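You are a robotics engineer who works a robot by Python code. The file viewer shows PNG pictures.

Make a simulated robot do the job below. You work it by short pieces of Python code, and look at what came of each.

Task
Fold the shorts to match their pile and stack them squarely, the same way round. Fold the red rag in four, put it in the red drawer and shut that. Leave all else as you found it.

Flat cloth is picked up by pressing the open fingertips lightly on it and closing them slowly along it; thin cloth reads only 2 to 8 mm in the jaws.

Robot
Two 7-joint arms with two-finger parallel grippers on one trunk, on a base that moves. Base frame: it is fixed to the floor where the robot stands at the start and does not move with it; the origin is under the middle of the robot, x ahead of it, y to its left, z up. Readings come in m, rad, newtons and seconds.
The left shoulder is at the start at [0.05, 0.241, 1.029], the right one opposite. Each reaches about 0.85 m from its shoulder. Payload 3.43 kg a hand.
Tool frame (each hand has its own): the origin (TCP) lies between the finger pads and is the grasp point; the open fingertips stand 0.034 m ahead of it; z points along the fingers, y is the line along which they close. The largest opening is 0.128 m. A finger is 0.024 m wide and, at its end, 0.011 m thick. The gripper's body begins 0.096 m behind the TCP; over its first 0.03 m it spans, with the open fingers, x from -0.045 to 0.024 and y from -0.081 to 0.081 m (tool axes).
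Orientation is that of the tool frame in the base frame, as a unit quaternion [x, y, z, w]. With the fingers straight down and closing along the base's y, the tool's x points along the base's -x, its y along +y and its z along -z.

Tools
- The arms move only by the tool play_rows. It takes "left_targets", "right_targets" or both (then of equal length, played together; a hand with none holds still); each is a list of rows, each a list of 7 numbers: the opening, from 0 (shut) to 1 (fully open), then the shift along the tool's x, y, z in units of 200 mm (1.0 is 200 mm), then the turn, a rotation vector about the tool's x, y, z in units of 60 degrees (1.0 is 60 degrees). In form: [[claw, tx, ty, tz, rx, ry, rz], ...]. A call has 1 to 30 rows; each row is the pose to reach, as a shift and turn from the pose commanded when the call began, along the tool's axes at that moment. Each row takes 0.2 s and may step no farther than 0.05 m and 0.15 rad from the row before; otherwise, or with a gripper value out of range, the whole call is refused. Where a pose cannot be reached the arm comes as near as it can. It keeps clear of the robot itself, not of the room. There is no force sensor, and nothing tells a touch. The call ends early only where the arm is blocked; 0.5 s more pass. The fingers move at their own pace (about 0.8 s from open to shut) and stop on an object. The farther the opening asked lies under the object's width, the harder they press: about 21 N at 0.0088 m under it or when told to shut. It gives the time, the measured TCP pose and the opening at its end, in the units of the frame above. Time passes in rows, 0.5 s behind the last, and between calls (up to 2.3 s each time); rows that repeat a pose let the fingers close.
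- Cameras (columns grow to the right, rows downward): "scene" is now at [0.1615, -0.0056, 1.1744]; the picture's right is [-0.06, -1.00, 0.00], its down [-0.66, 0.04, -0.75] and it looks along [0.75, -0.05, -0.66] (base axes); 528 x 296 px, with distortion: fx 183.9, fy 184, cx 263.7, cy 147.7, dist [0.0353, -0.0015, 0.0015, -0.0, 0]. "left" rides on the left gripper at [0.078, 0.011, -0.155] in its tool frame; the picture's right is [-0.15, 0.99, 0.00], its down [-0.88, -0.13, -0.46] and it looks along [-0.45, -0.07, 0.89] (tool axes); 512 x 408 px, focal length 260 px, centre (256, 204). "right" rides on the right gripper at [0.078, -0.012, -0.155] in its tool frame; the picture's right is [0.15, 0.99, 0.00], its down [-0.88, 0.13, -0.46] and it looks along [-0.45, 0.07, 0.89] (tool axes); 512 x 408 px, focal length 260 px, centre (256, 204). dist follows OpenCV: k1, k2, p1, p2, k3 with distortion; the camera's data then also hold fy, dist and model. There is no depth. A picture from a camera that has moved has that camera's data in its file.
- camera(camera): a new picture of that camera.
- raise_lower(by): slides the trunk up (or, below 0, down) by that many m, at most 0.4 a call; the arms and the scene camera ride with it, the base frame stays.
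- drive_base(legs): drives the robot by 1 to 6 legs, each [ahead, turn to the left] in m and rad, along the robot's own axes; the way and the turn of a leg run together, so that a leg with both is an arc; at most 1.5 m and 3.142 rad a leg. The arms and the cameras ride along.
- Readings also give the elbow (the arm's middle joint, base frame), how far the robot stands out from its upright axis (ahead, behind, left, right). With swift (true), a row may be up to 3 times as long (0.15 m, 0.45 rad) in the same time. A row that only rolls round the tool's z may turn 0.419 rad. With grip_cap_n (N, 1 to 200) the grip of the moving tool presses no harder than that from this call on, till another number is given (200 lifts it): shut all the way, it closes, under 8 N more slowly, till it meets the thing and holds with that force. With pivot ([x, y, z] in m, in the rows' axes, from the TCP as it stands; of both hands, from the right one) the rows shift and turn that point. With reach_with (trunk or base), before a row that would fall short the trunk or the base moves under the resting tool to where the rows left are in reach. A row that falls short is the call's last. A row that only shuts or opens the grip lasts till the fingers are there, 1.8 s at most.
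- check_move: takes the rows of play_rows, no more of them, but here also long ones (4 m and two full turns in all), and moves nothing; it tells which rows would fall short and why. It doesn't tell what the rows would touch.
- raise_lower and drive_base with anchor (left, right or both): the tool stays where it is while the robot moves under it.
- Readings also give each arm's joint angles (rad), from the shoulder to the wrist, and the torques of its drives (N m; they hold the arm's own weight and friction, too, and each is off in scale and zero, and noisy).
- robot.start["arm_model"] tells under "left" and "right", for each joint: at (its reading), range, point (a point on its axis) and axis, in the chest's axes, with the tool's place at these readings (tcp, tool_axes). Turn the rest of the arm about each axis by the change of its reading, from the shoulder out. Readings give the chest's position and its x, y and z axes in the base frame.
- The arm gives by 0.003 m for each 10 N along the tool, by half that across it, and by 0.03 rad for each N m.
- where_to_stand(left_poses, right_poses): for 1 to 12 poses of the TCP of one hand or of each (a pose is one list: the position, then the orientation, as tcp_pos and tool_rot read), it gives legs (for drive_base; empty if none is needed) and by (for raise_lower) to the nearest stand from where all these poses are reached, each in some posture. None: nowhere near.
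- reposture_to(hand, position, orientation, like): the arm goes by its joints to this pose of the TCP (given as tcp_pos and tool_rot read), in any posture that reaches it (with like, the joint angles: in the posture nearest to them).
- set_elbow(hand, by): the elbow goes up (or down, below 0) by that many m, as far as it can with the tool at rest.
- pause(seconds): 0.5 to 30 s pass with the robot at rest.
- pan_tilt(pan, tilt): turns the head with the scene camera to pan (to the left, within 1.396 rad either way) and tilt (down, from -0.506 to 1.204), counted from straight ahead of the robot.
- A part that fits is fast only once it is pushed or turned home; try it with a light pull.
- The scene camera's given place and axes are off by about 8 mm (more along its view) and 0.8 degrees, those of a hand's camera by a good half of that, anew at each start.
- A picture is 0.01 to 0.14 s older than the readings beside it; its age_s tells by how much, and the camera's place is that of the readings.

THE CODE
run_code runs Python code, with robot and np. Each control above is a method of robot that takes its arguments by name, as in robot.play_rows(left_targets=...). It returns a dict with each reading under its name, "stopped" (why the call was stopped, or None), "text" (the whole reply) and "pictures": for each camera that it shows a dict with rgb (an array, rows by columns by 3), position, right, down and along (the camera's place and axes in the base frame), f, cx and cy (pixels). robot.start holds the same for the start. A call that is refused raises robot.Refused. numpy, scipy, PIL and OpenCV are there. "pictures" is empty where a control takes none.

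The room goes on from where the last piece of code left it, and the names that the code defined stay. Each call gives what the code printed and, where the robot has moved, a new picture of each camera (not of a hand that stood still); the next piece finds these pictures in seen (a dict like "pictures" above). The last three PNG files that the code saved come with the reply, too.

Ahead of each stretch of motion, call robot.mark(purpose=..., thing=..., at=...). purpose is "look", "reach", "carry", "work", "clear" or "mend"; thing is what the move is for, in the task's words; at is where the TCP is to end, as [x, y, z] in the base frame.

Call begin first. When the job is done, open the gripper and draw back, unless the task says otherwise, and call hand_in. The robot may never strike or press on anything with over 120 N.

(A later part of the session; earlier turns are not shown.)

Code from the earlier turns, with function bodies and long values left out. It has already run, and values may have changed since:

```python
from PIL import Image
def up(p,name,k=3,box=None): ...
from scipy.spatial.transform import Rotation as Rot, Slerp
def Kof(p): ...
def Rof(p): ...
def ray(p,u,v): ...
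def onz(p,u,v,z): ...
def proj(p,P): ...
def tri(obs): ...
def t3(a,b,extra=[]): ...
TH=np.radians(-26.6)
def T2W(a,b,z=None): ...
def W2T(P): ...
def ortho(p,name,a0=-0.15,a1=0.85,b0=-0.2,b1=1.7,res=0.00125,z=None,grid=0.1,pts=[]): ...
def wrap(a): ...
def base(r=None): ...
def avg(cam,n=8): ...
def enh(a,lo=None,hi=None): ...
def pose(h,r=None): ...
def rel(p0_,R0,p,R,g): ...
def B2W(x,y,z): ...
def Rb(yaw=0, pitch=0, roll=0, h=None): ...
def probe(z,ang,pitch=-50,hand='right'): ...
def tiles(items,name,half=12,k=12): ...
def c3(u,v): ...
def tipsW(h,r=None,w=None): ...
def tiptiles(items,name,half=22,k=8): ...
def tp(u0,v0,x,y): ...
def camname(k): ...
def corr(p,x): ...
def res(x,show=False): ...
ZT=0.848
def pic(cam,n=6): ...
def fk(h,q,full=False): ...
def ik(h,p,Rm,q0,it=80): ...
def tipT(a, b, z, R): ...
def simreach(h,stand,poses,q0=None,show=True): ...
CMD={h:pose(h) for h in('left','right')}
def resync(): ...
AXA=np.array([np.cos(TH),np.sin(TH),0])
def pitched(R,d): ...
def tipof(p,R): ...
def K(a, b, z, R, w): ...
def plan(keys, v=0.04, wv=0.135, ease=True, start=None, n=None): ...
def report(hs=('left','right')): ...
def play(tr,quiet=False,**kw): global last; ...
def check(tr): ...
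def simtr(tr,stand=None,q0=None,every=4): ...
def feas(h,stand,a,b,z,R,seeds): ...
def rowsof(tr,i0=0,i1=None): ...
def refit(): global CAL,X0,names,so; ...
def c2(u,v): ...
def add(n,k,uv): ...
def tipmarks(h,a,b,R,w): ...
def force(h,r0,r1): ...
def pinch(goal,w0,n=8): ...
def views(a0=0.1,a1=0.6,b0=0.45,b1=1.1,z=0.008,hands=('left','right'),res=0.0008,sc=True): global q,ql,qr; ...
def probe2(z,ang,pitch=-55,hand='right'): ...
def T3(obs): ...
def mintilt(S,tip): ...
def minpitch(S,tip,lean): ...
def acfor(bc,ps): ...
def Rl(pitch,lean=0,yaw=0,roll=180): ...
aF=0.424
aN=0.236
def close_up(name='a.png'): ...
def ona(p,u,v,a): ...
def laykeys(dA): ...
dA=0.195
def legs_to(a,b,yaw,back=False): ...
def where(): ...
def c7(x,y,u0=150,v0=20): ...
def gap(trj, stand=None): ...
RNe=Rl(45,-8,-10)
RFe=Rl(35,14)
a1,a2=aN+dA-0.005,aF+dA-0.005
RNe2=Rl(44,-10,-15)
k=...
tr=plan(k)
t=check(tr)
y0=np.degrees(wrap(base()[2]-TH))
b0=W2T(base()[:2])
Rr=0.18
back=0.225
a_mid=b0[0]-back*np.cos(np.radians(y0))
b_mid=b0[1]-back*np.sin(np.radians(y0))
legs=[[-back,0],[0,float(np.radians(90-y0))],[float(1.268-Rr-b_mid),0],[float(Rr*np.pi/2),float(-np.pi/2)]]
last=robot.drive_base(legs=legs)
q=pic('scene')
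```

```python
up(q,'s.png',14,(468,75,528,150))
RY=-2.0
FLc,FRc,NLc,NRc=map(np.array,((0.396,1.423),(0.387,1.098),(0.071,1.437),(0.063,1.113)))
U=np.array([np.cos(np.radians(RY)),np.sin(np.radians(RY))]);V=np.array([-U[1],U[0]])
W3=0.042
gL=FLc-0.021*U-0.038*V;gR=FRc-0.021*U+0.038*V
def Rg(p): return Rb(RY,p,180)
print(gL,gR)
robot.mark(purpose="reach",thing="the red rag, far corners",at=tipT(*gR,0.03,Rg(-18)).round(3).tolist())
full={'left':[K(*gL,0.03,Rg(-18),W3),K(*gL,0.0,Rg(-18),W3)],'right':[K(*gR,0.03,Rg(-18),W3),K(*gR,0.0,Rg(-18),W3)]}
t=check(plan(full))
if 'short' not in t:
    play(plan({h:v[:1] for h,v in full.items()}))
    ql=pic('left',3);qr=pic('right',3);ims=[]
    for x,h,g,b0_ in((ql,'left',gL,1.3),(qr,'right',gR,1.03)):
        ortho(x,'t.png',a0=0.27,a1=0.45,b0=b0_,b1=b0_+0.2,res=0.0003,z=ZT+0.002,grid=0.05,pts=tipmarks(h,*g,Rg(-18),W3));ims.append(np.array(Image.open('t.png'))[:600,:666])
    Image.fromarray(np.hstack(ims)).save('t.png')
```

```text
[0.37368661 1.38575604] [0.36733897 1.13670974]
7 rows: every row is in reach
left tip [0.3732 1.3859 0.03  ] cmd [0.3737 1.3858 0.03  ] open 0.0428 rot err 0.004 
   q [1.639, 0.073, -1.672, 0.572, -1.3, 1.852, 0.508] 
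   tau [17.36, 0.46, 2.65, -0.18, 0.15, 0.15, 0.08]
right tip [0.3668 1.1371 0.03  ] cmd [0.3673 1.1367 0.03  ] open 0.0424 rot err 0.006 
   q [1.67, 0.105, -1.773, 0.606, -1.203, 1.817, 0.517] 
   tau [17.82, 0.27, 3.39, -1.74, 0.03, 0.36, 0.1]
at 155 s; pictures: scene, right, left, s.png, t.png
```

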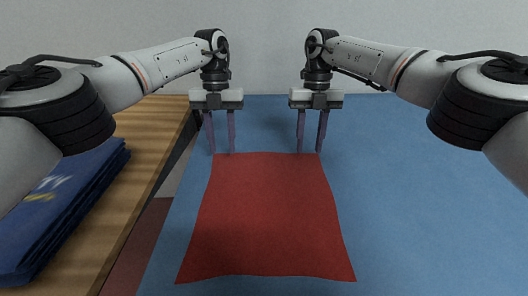

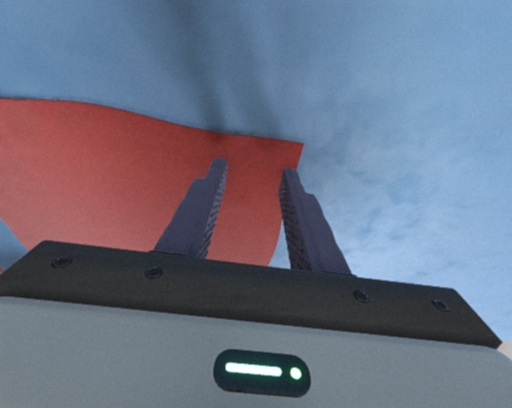

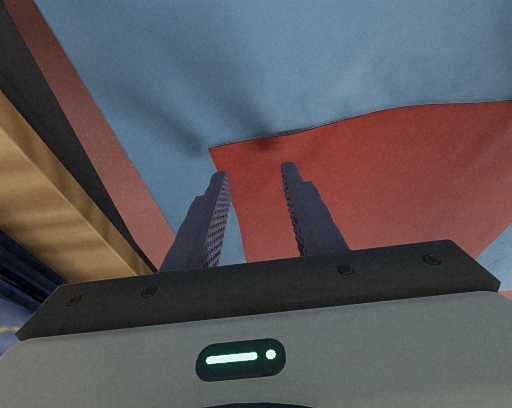

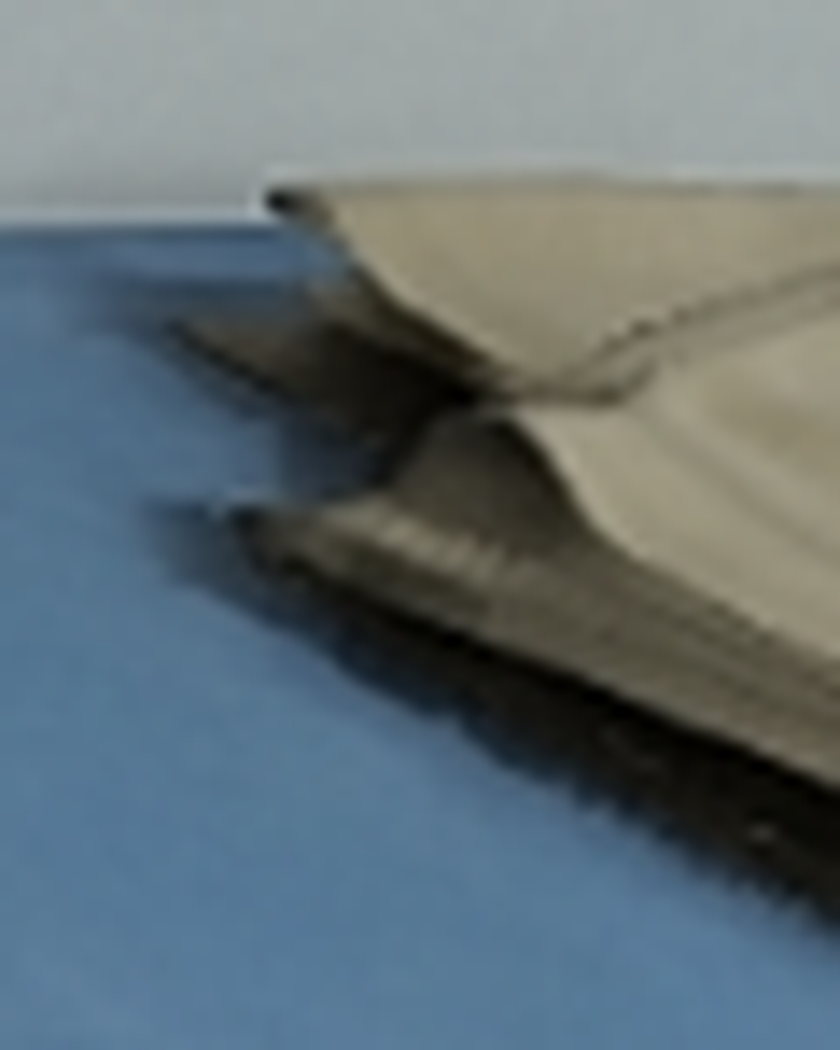

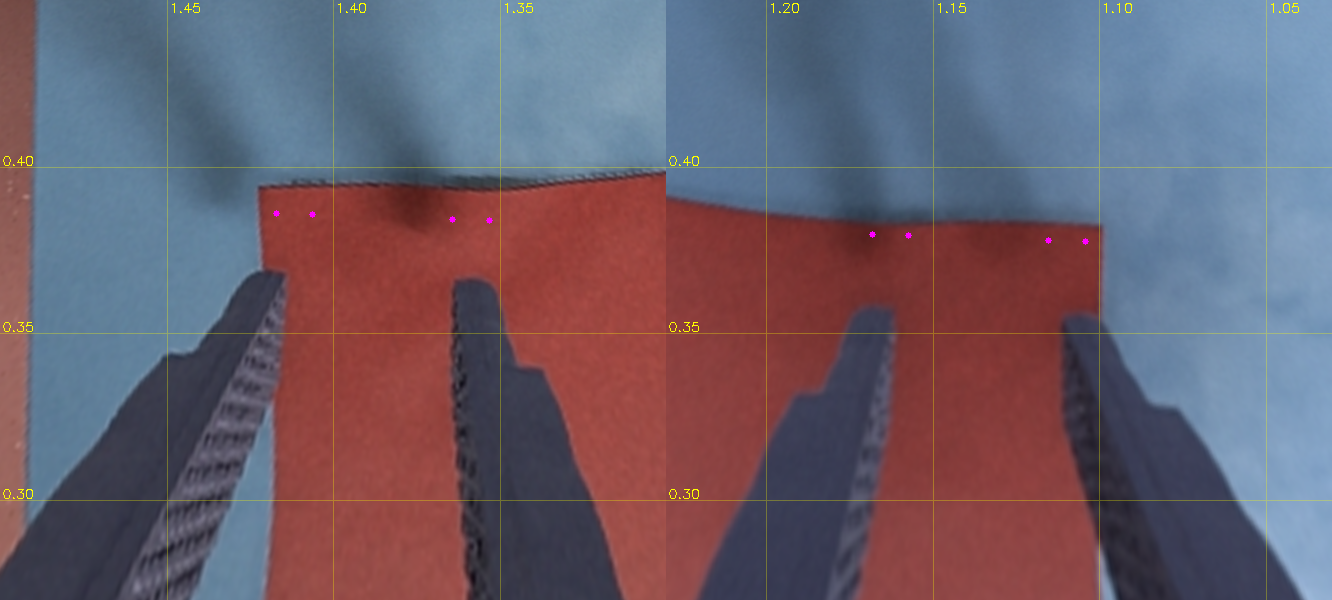

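```python
gL=gL+[-0.003,-0.001];gR=gR+[-0.007,0.001];ra=last
robot.mark(purpose="reach",thing="the red rag, far corners",at=tipT(*gR,0.004,Rg(-18)).round(3).tolist())
play(plan({'left':[K(*gL,0.014,Rg(-18),W3),K(*gL,0.0035,Rg(-18),W3)],'right':[K(*gR,0.014,Rg(-18),W3),K(*gR,0.0035,Rg(-18),W3)]},n=5))
for h in CMD:print(force(h,ra,last))
```

```text
left tip [0.3704 1.3849 0.0073] cmd [0.3707 1.3848 0.0035] open 0.0401 rot err 0.006 
   q [1.604, 0.093, -1.679, 0.618, -1.312, 1.806, 0.529] 
   tau [12.91, -1.02, 1.72, -0.11, 0.05, -0.41, 0.03]
right tip [0.3603 1.1375 0.007 ] cmd [0.3603 1.1377 0.0035] open 0.0424 rot err 0.009 
   q [1.641, 0.147, -1.778, 0.698, -1.213, 1.761, 0.559] 
   tau [15.38, -0.22, 3.0, -1.44, -0.05, 0.21, 0.07]
(array([0.3, 2. , 8.7]), np.float64(8.5))
(array([ 0.7, -0.8,  4.4]), np.float64(4.6))
at 157 s; pictures: scene, right, left
```

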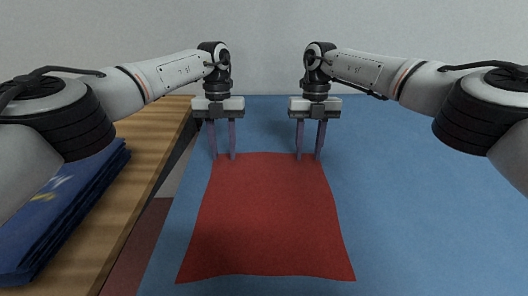

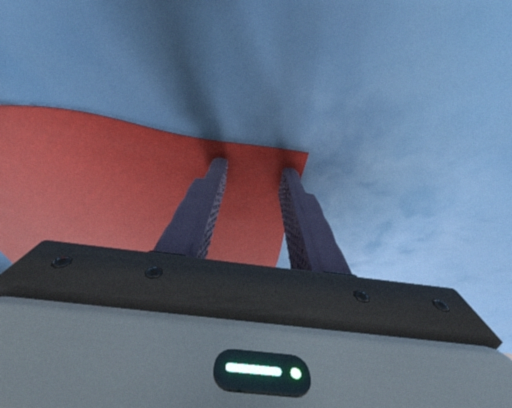

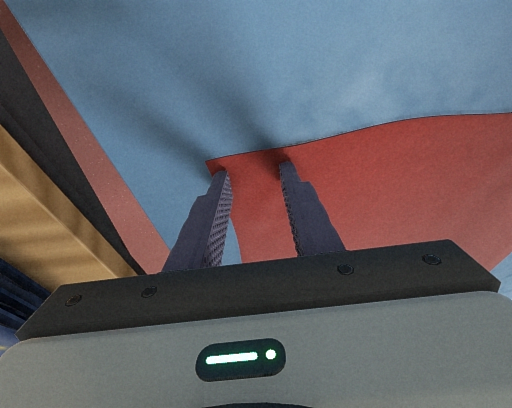

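```python
robot.mark(purpose="work",thing="the red rag: pinch the far corners",at=tipT(*(gR+0.016*V),0.004,Rg(-18)).round(3).tolist())
def pinch2(goal,w0,n=7):
    tr={}
    for h,(g0,g1,z,R) in goal.items():
        fs=list(np.linspace(0,1,n+1)[1:])+[1,1]
        tr[h]=[(tipT(*(g0+(g1-g0)*min(1,max(0,(i-0.5))/n)),z,R),R,w0*(1-f)/0.128) for i,f in enumerate(fs)]
    return play(tr)
hL=gL-0.016*V;hR=gR+0.016*V
pinch2({'left':(gL,hL,0.004,Rg(-18)),'right':(gR,hR,0.0035,Rg(-18))},W3)
close_up()
```

```text
left tip [0.3699 1.3697 0.0073] cmd [0.3701 1.3688 0.004 ] open 0.0072 rot err 0.006 
   q [1.602, 0.045, -1.677, 0.574, -1.312, 1.808, 0.534] 
   tau [14.29, -0.49, 2.15, 0.1, 0.32, -0.42, 0.04]
right tip [0.3607 1.1525 0.0071] cmd [0.3609 1.1537 0.0035] open 0.0084 rot err 0.002 
   q [1.634, 0.091, -1.775, 0.637, -1.211, 1.775, 0.55] 
   tau [14.1, -0.93, 2.96, -1.21, 0.23, -0.24, 0.04]
at 159 s; pictures: scene, right, left, a.png
```

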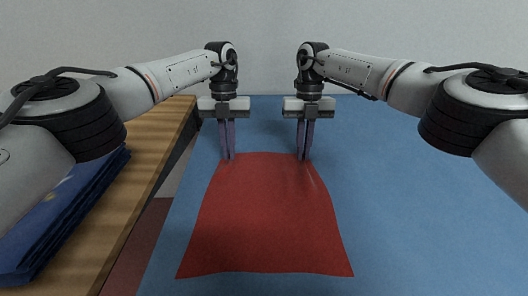

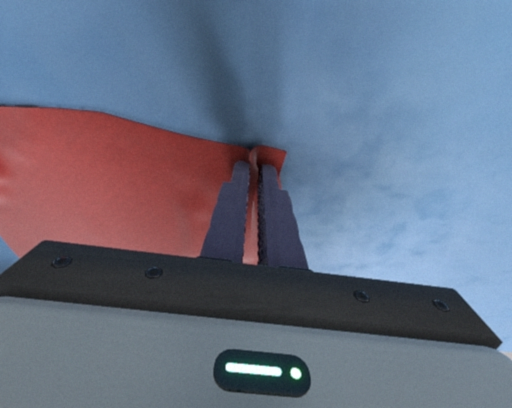

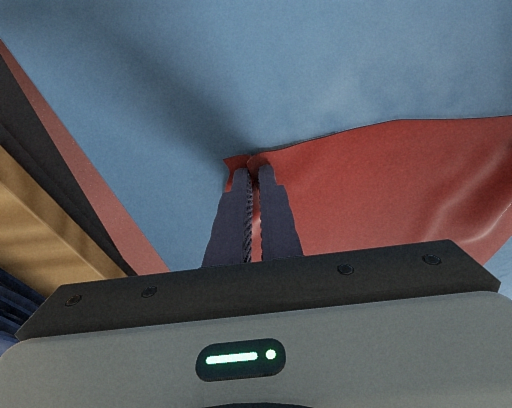

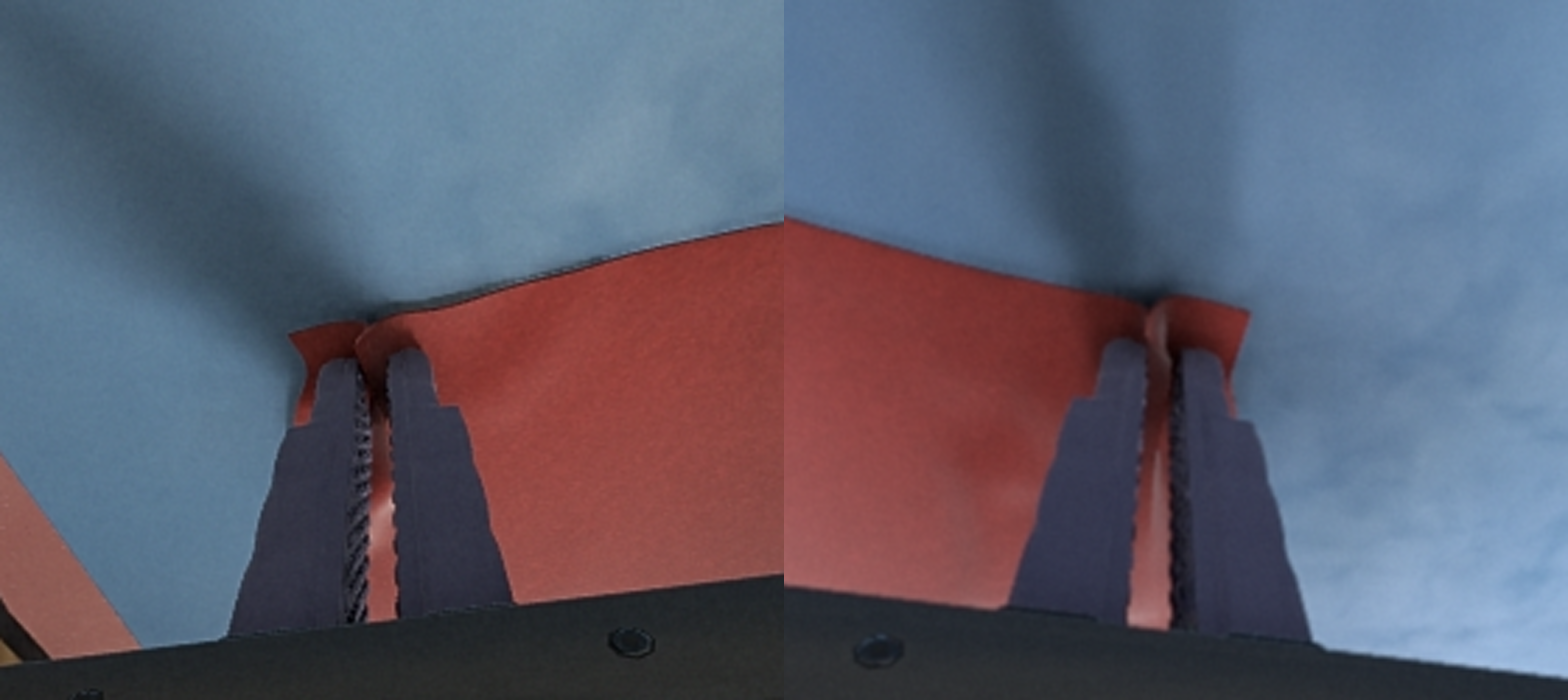

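```python
cL=hL-0.137*U;cR=hR-0.137*U
def fk_(r,z,p,w=0,out=0.0): return {'left':K(*(cL+r*U+out*V),z,Rg(p),w),'right':K(*(cR+r*U-out*V),z,Rg(p),w)}
def keys(*ks): return {h:[k[h] for k in ks] for h in('left','right')}
robot.mark(purpose="work",thing="the red rag: fold the far edge onto the near edge",at=tipT(*cR,0.125,Rg(18)).round(3).tolist())
tr=plan(keys(fk_(0.127,0.04,-16),fk_(0.085,0.097,-4,0,0.002),fk_(0.01,0.127,18,0,0.003)),v=0.025,wv=0.09);t=check(tr)
if 'short' not in t:
    play(tr)
    last=robot.drive_base(legs=[[-0.19,0]],anchor='both');resync();where();report()
    q=pic('scene');up(q,'s.png',6,(150,90,400,250));ortho(q,'o.png',a0=0.0,a1=0.45,b0=1.0,b1=1.55,res=0.0006,z=ZT+0.003,grid=0.05);
```

```text
11 rows: every row is in reach
left tip [0.2428 1.3761 0.1274] cmd [0.2433 1.3762 0.127 ] open 0.0023 rot err 0.003 
   q [1.963, 0.618, -1.566, 2.101, -1.489, 1.576, 1.478] 
   tau [10.33, 0.36, 4.61, -1.59, -0.19, 0.44, 0.06]
right tip [0.2339 1.1558 0.127 ] cmd [0.2339 1.1551 0.127 ] open 0.0023 rot err 0.008 
   q [2.082, 0.644, -1.691, 2.124, -1.435, 1.482, 1.47] 
   tau [11.27, -0.35, 5.09, -3.31, -0.35, 0.75, 0.07]
base [-0.3678  1.2834] yaw -1.47 zc 1.1113 stopped None
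left tip [0.2425 1.3757 0.127 ] cmd [0.2425 1.3757 0.127 ] open 0.0023 rot err 0.000 
   q [1.852, 0.372, -1.625, 1.3, -1.578, 1.496, 0.923] 
   tau [14.85, 0.73, 4.55, -0.99, -0.52, 0.06, 0.09]
right tip [0.2338 1.1554 0.1267] cmd [0.2338 1.1554 0.1267] open 0.0023 rot err 0.000 
   q [1.925, 0.393, -1.74, 1.326, -1.492, 1.428, 0.929] 
   tau [15.78, 0.68, 5.56, -3.02, -0.61, 0.36, 0.1]
at 167 s; pictures: scene, right, left, s.png, o.png
```

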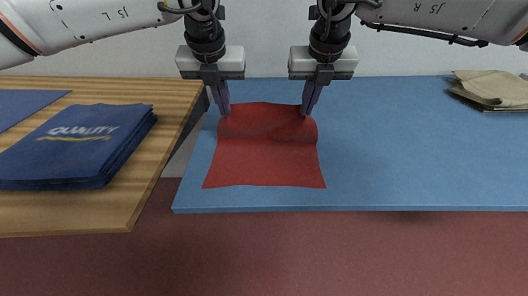

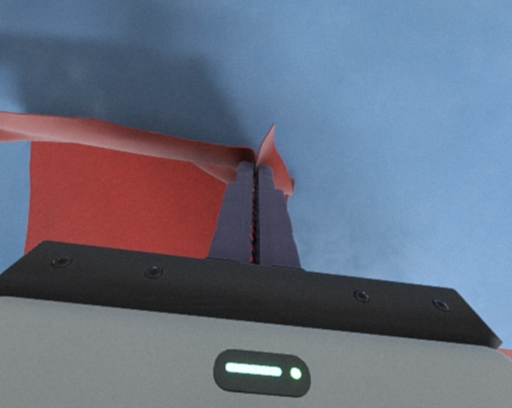

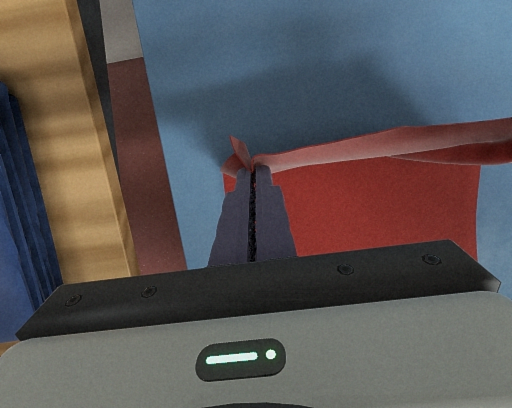

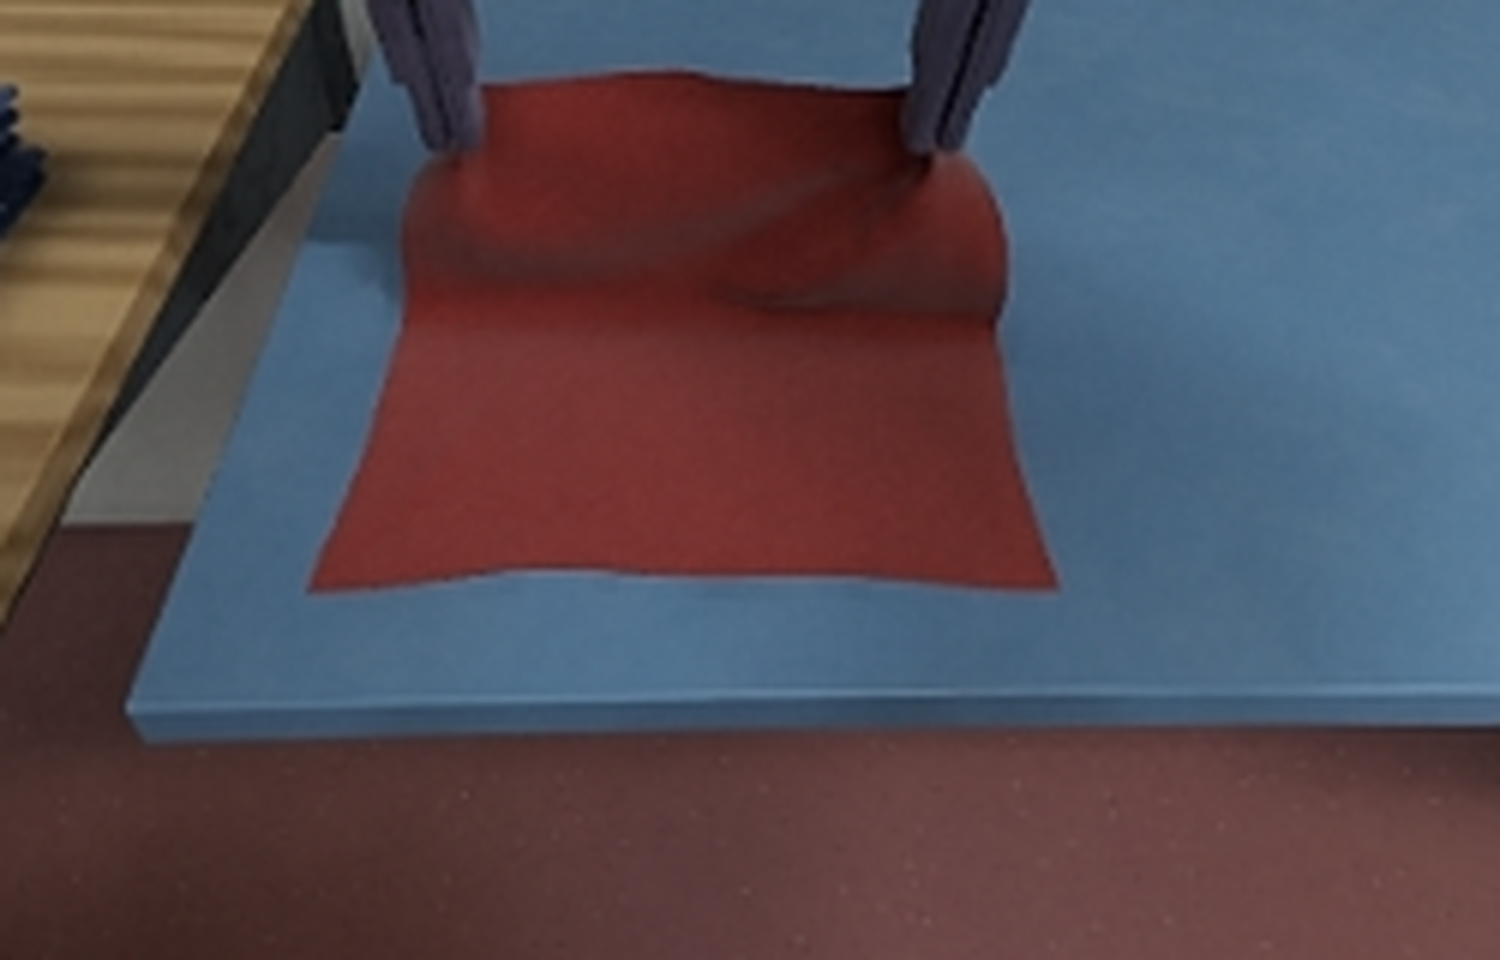

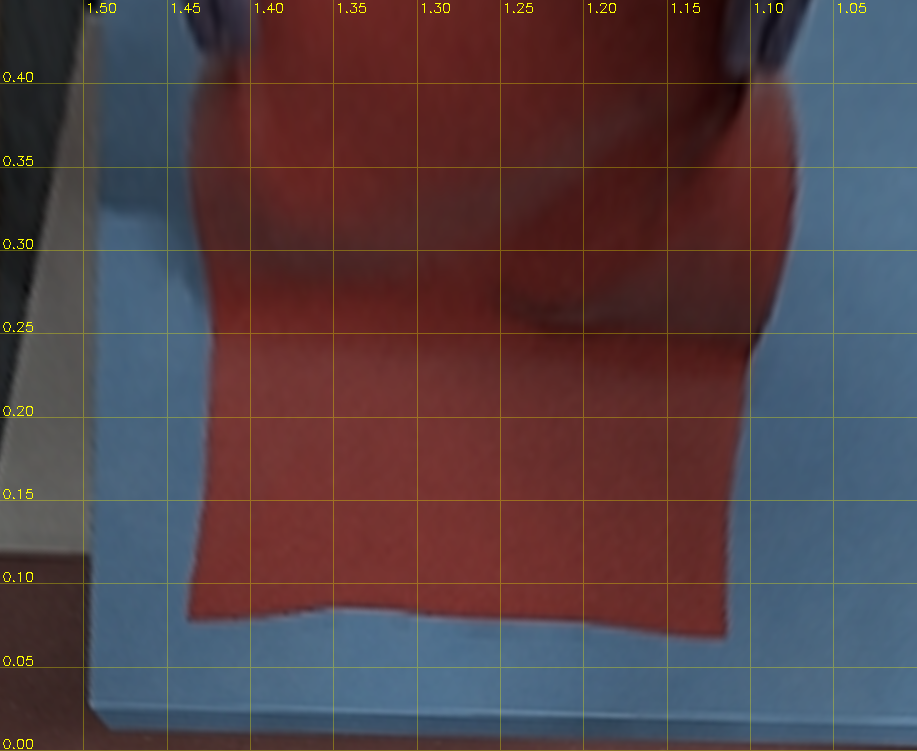

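```python
robot.mark(purpose="work",thing="the red rag: fold the far edge onto the near edge",at=tipT(*(cR-0.11*U),0.025,Rg(48)).round(3).tolist())
tr=plan(keys(fk_(-0.035,0.097,32,0,0.003),fk_(-0.078,0.055,44,0,0.003),fk_(-0.11,0.027,49,0,0.003)),v=0.02,wv=0.08);t=check(tr)
if 'short' not in t:
    play(tr)
    views(a0=0.02,a1=0.3,b0=1.05,b1=1.5,z=0.004,res=0.0006,sc=False);up(q,'s.png',6,(150,90,400,250))
```

```text
11 rows: every row is in reach
left tip [0.1234 1.3802 0.0271] cmd [0.1234 1.3804 0.027 ] open 0.0023 rot err 0.006 
   q [1.686, 0.581, -1.923, 2.332, -2.546, 1.517, 1.892] 
   tau [10.55, 1.23, 3.73, 0.42, -0.44, 0.97, 0.02]
right tip [0.1141 1.1595 0.0272] cmd [0.1139 1.1593 0.027 ] open 0.0023 rot err 0.006 
   q [1.801, 0.56, -2.035, 2.351, -2.515, 1.464, 1.984] 
   tau [12.07, 0.38, 4.94, -1.29, -0.48, 1.01, 0.03]
at 169 s; pictures: scene, right, left, h.png, o.png, s.png
```

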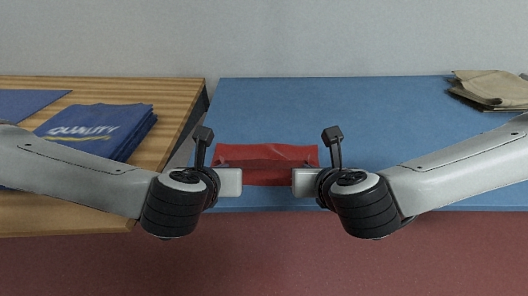

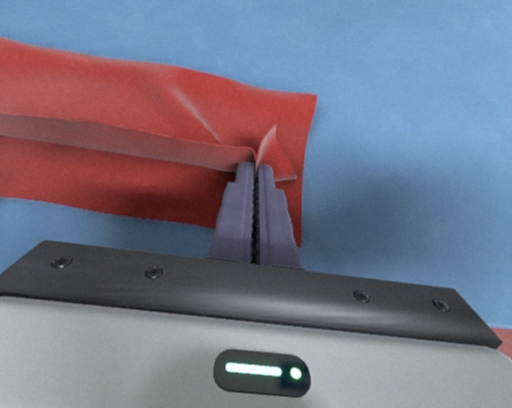

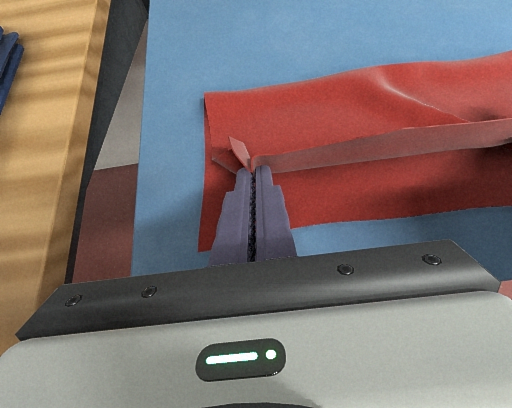

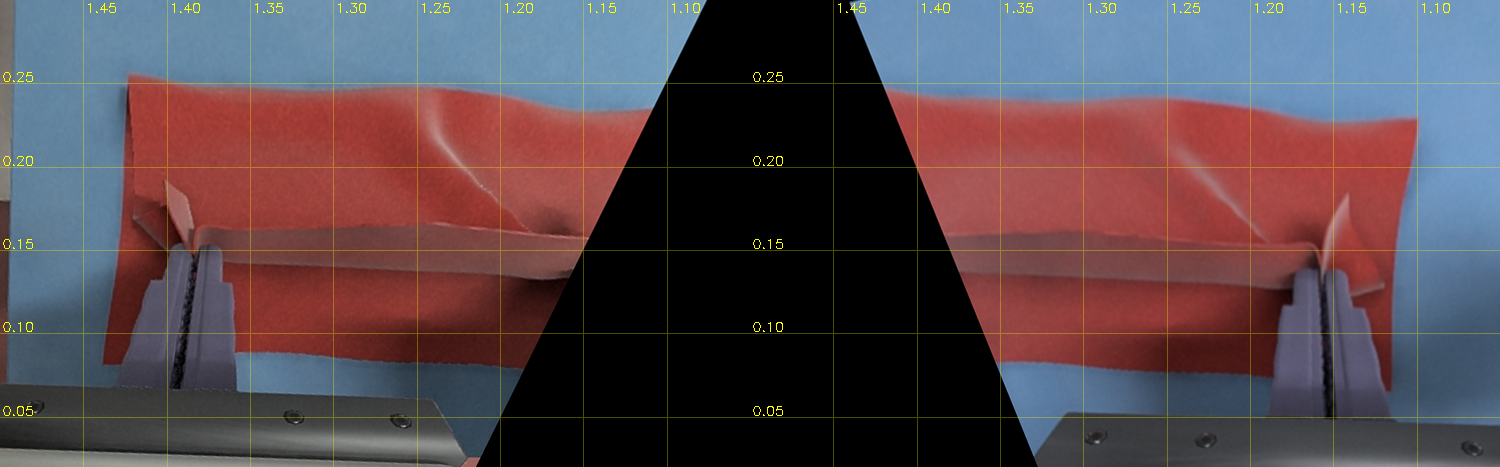

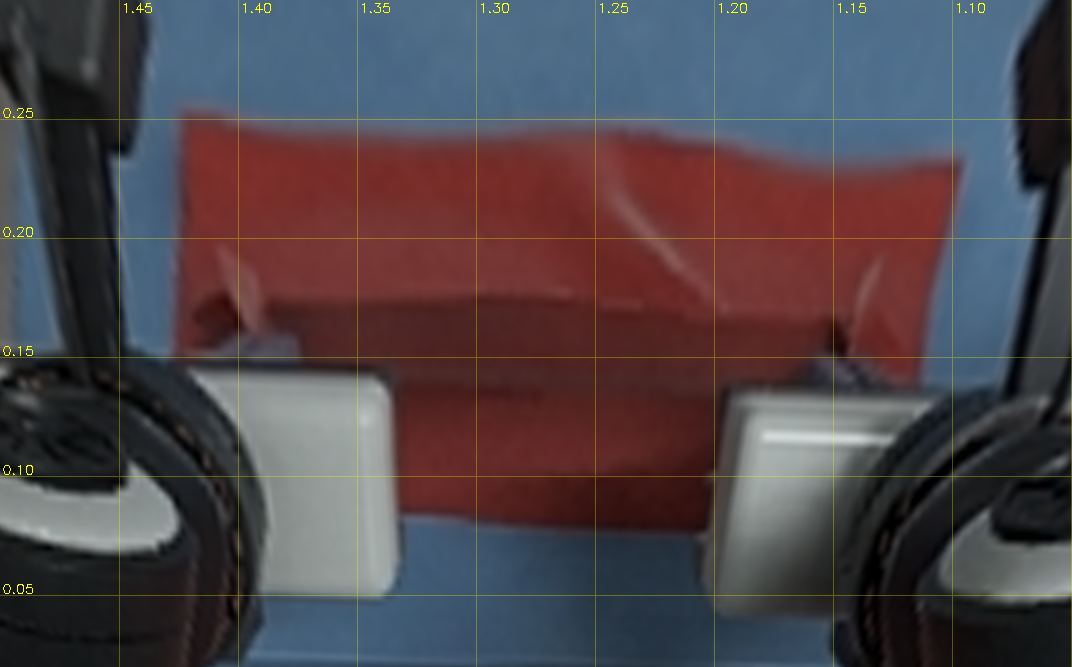

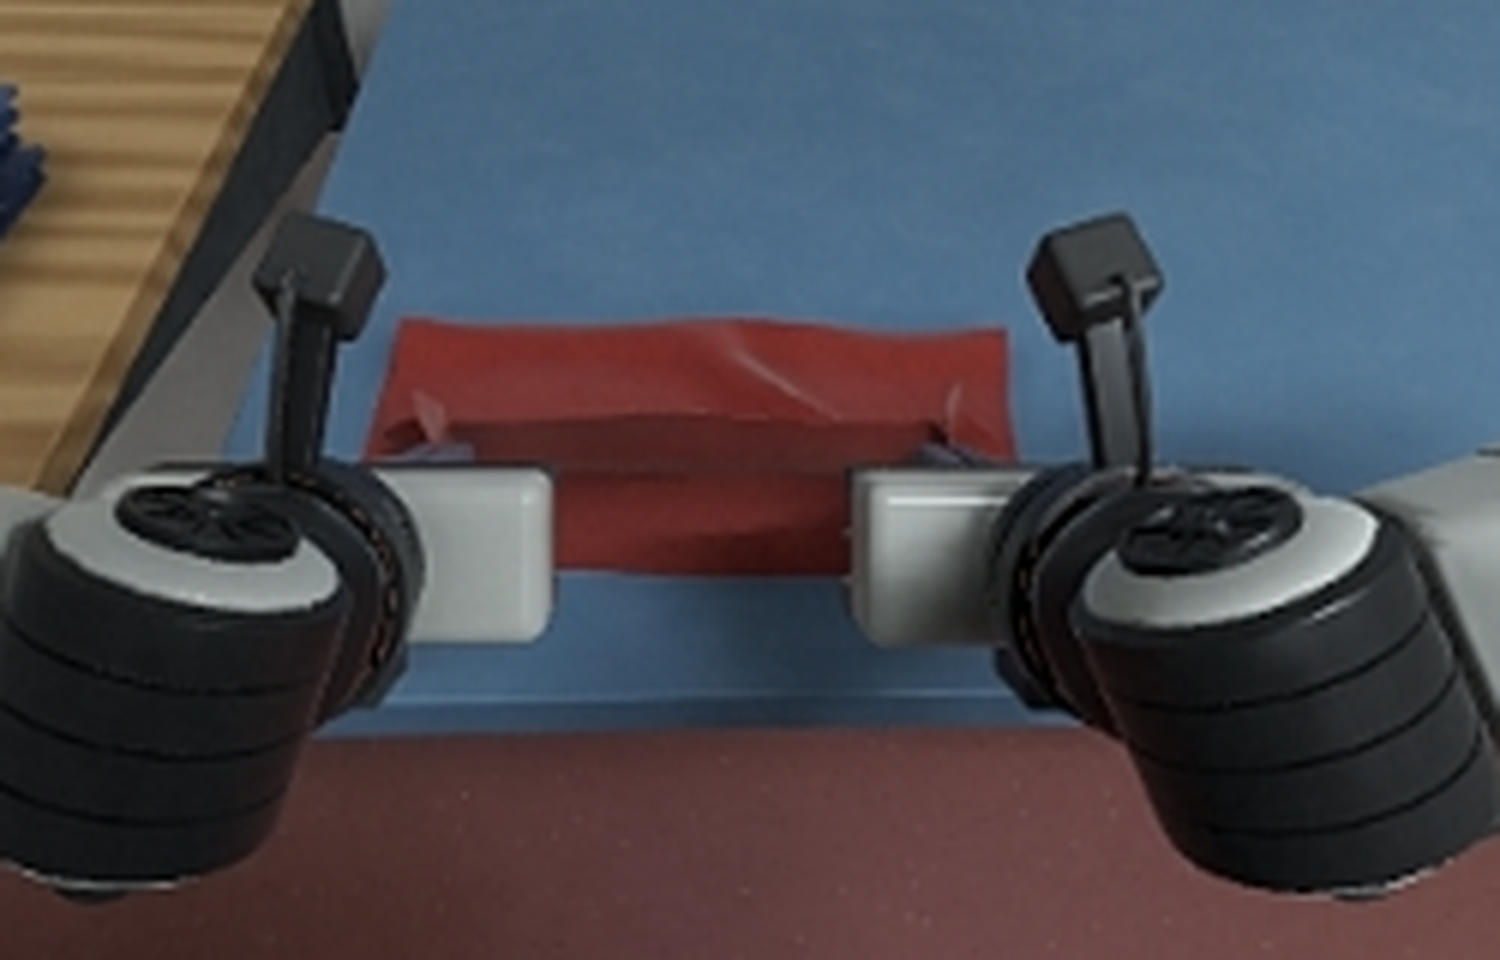

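```python
robot.mark(purpose="clear",thing="the red rag",at=tipT(*(cR-0.18*U),0.05,Rg(30)).round(3).tolist())
def kk(rl,rr,z,p,w,out): return {'left':fk_(rl,z,p,w,out)['left'],'right':fk_(rr,z,p,w,out)['right']}
ks=[kk(-0.125,-0.115,0.023,51,0,0.004),kk(-0.127,-0.117,0.022,51,0.012,0.007),kk(-0.135,-0.126,0.022,49,0.018,0.010),kk(-0.18,-0.175,0.024,37,0.024,0.013),kk(-0.19,-0.185,0.055,30,0.03,0.014)]
k=keys(*ks)
t1=plan({h:v[:1] for h,v in k.items()},n=3)
tr={h:t1[h]+[(q_[0]-q_[1].apply([0,0,0.034]),q_[1],q_[2]) for q_ in (v[1],v[1],v[2])] for h,v in k.items()}
t2=plan({h:v[3:] for h,v in k.items()},start={h:v[2] for h,v in k.items()},v=0.02)
tr={h:tr[h]+t2[h] for h in tr};t=check(tr)
if 'short' not in t:
    play(tr)
    views(a0=0.02,a1=0.3,b0=1.05,b1=1.5,z=0.004,res=0.0006,sc=False)
```

```text
12 rows: every row is in reach
left tip [0.0441 1.3942 0.0548] cmd [0.0438 1.3942 0.055 ] open 0.0293 rot err 0.003 
   q [1.815, 0.67, -1.695, 2.402, -1.937, 1.531, 1.744] 
   tau [9.81, -0.61, 4.21, -0.61, -0.46, 0.13, 0.07]
right tip [0.038  1.1512 0.0555] cmd [0.0386 1.1509 0.055 ] open 0.0302 rot err 0.002 
   q [1.948, 0.663, -1.82, 2.403, -1.899, 1.436, 1.785] 
   tau [10.85, -0.93, 4.9, -1.97, -0.66, 0.37, 0.1]
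at 172 s; pictures: scene, right, left, t.png, h.png, o.png
```

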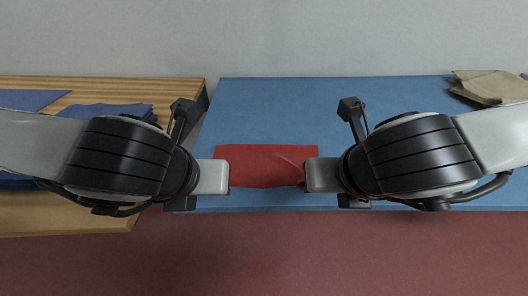

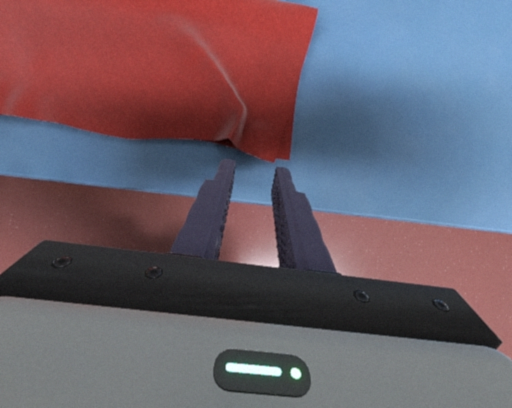

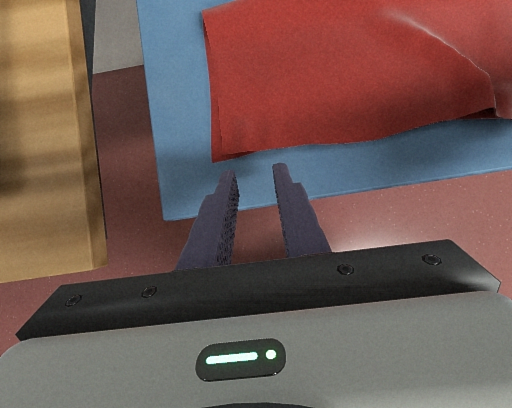

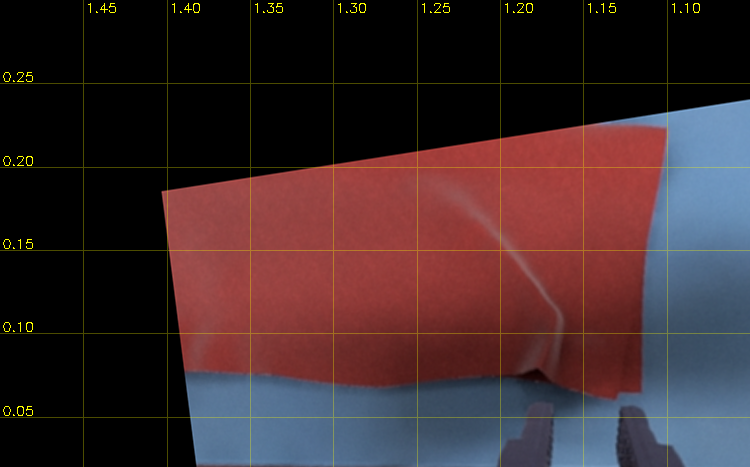

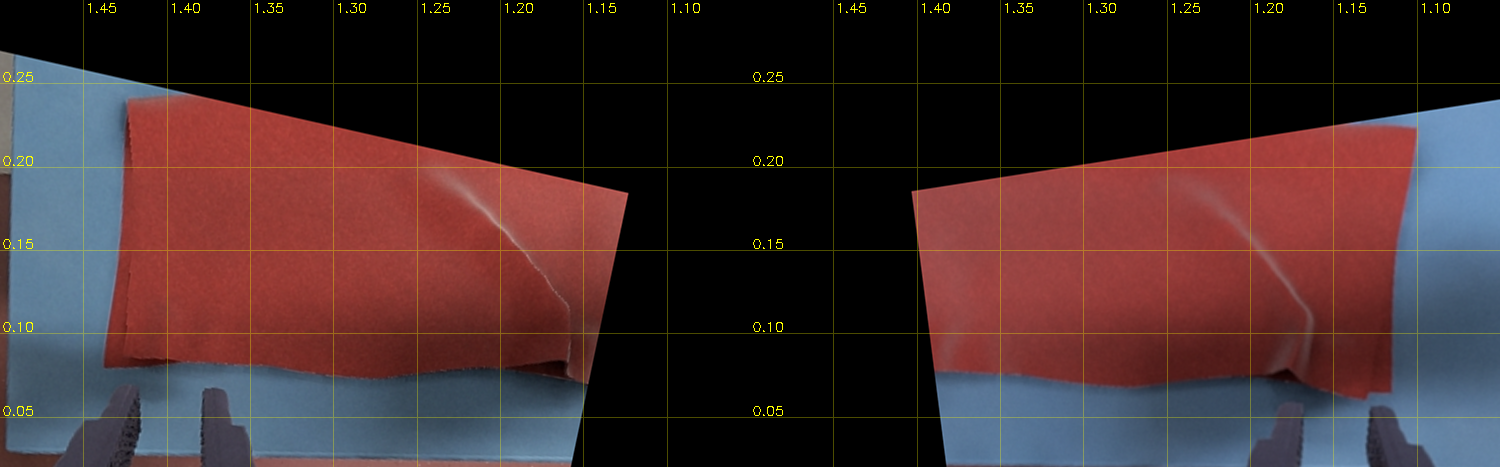

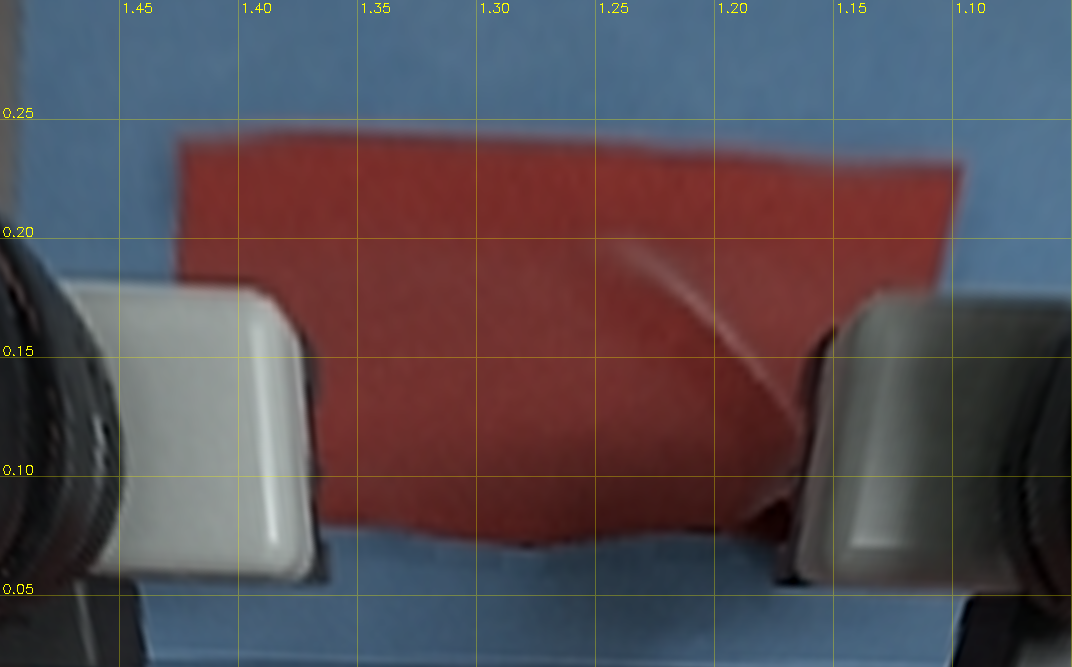

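```python
def Rs(lean,yaw): return Rot.from_rotvec(AXA*np.radians(lean))*Rb(yaw+RY,0,180)
W4=0.048;g2=np.array([0.161,1.40])
robot.mark(purpose="reach",thing="the red rag, left end of the strip",at=tipT(*g2,0.03,Rs(-20,90)).round(3).tolist())
# first clear the left hand and raise the right; the base then steps in
k={'left':[K(0.05,1.47,0.13,Rb(-35,12,180),0.045),K(0.06,1.60,0.19,Rs(-15,-85),0.05)],
   'right':[K(0.06,1.18,0.09,Rb(35,14,180),0.04),K(0.10,1.27,0.09,Rs(-5,78),W4)]}
tr=plan(k);t=check(tr)
qs=simtr(tr,every=100)
stand=(-0.29,1.29,10,1.111)
st={'right':K(0.17,1.36,0.09,Rs(-5,90),W4)}
k2={'right':[K(*g2,0.03,Rs(-20,90),W4),K(*g2,0.004,Rs(-20,90),W4),K(0.157,1.275,0.122,Rs(18,90),0),K(0.149,1.15,0.026,Rs(55,90),0),K(0.148,1.08,0.04,Rs(45,90),0)]}
simtr(plan(k2,start=st),stand=stand,q0=qs,every=4);
```

```text
14 rows: every row is in reach
l 0 [0.04 1.4  0.06] err 0.000 [ 1.83  0.7  -1.68  2.39 -1.9   1.51  1.67] elb [-0.07  1.71  1.17]
l 13 [0.06 1.6  0.19] err 0.000 [ 1.93  1.16 -1.42  1.65 -1.14  1.88 -0.85] elb [-0.17  1.8   1.16]
r 0 [0.04 1.15 0.06] err 0.000 [ 1.96  0.69 -1.81  2.39 -1.87  1.41  1.71] elb [-0.1   0.86  1.2 ]
r 13 [0.1  1.27 0.09] err 0.000 [ 1.89  0.11 -1.7   1.34 -1.28  1.64 -0.14] elb [-0.03  1.02  1.2 ]
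r 0 [0.17 1.37 0.08] err 0.000 [ 1.87  0.06 -1.71  1.3  -1.27  1.67 -0.15] elb [0.09 1.11 1.2 ]
r 4 [0.16 1.39 0.02] err 0.000 [ 1.78 -0.05 -1.8   1.22 -1.32  1.62 -0.13] elb [0.09 1.15 1.17]
r 8 [0.16 1.28 0.12] err 0.000 [ 1.87  0.73 -1.57  1.86 -1.22  1.41 -0.22] elb [0.06 0.91 1.18]
r 12 [0.15 1.18 0.04] err 0.000 [ 1.45  1.36 -1.55  2.02 -1.    0.94 -0.94] elb [-0.06  0.78  1.1 ]
r 16 [0.15 1.08 0.04] err 0.000 [ 1.41  1.56 -1.51  1.9  -0.86  1.15 -1.23] elb [-0.12  0.76  1.11]
at 172 s; pictures: scene
```

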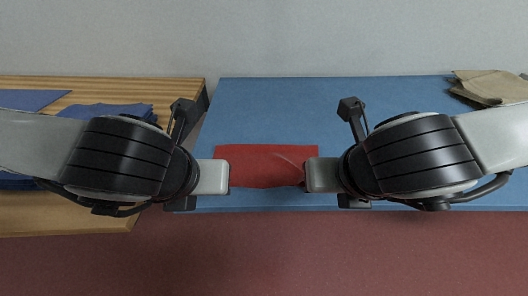

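```python
k['left'][1]=K(0.06,1.58,0.19,Rs(-15,-98),0.05)
tr=plan(k);t=check(tr)
if 'short' not in t:
    play(tr,quiet=True)
    last=robot.drive_base(legs=[[0.08,float(np.radians(11.5))]]);resync();where();report()
    tr=plan({'right':[K(*g2,0.03,Rs(-20,90),W4)]},v=0.03);t=check(tr)
    if 'short' not in t:
        play(tr);qr=pic('right',3);q=pic('scene')
        ortho(qr,'t.png',a0=0.04,a1=0.28,b0=1.25,b1=1.5,res=0.0003,z=ZT+0.004,grid=0.05,pts=tipmarks('right',*g2,Rs(-20,90),W4));
        ortho(q,'o.png',a0=0.02,a1=0.3,b0=1.05,b1=1.5,res=0.0005,z=ZT+0.004,grid=0.05);
```

```text
16 rows: every row is in reach
base [-0.2924  1.2909] yaw 9.98 zc 1.1112 stopped None
left tip [0.0728 1.6659 0.1896] cmd [0.0728 1.6659 0.1896] open 0.0502 rot err 0.000 
   q [1.883, 1.133, -1.368, 1.686, -1.145, 1.866, -1.025] 
   tau [9.08, -3.58, 5.06, -0.71, 0.33, -0.35, 0.0]
right tip [0.1739 1.3699 0.0892] cmd [0.1739 1.3699 0.0892] open 0.0473 rot err 0.000 
   q [1.88, 0.106, -1.693, 1.337, -1.285, 1.642, -0.143] 
   tau [15.04, 1.76, 5.89, -2.67, -0.03, 0.27, 0.05]
5 rows: every row is in reach
right tip [0.1612 1.4001 0.0303] cmd [0.161 1.4   0.03 ] open 0.0473 rot err 0.004 
   q [1.768, -0.248, -1.826, 0.949, -1.318, 1.78, -0.211] 
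   tau [15.51, 2.19, 4.66, -2.28, -0.16, 0.42, 0.14]
at 179 s; pictures: scene, right, left, t.png, o.png
```

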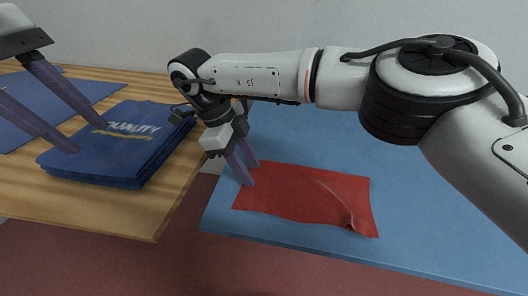

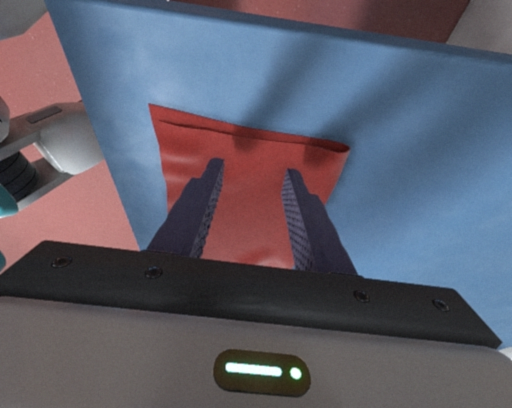

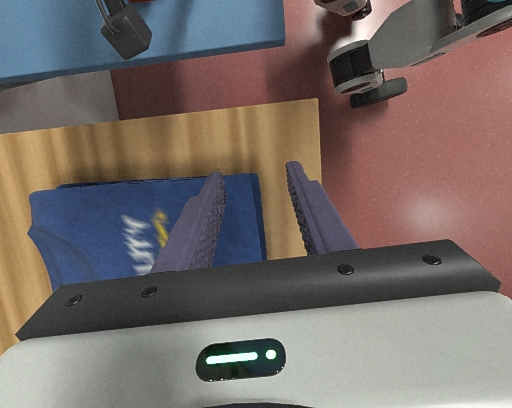

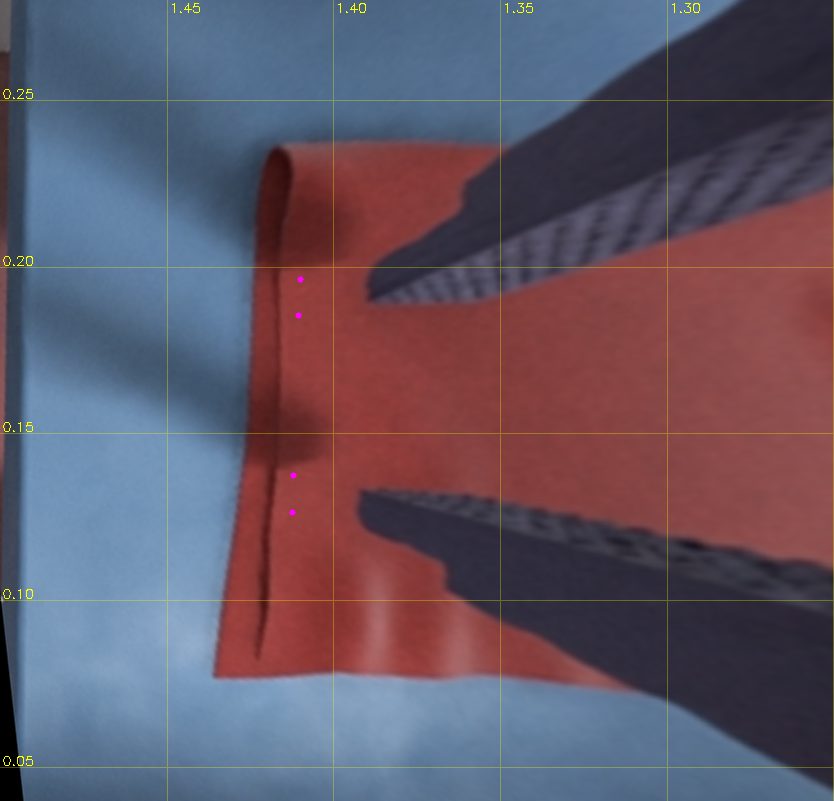

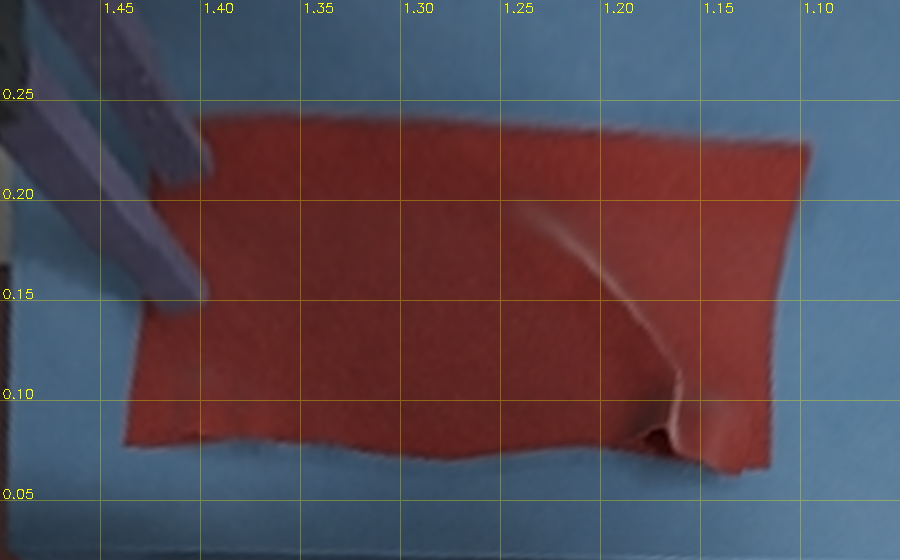

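```python
g2=np.array([0.157,1.396]);ra=last;R2=Rs(-20,90)
play(plan({'right':[K(*g2,0.016,R2,W4),K(*g2,0.0052,R2,W4)]},n=4));print(force('right',ra,last))
robot.mark(purpose="work",thing="the red rag: fold the left end onto the right end",at=tipT(0.154,1.275,0.12,Rs(18,90)).round(3).tolist())
pinch({'right':(*g2,0.005,R2)},W4,n=7)
qr=pic('right',3);up(qr,'r.png',4,(120,60,400,280))
```

```text
right tip [0.157  1.3957 0.0084] cmd [0.157  1.396  0.0052] open 0.0473 rot err 0.006 
   q [1.735, -0.227, -1.845, 1.002, -1.335, 1.742, -0.18] 
   tau [11.91, 1.6, 3.27, -1.53, -0.14, -0.07, 0.1]
(array([0.7, 0.3, 8.4]), np.float64(8.7))
right tip [0.1575 1.3961 0.0085] cmd [0.157 1.396 0.005] open 0.0042 rot err 0.003 
   q [1.737, -0.23, -1.847, 1.0, -1.339, 1.742, -0.178] 
   tau [12.43, 1.11, 3.55, -1.92, 0.0, 0.03, 0.08]
at 184 s; pictures: scene, right, r.png
```

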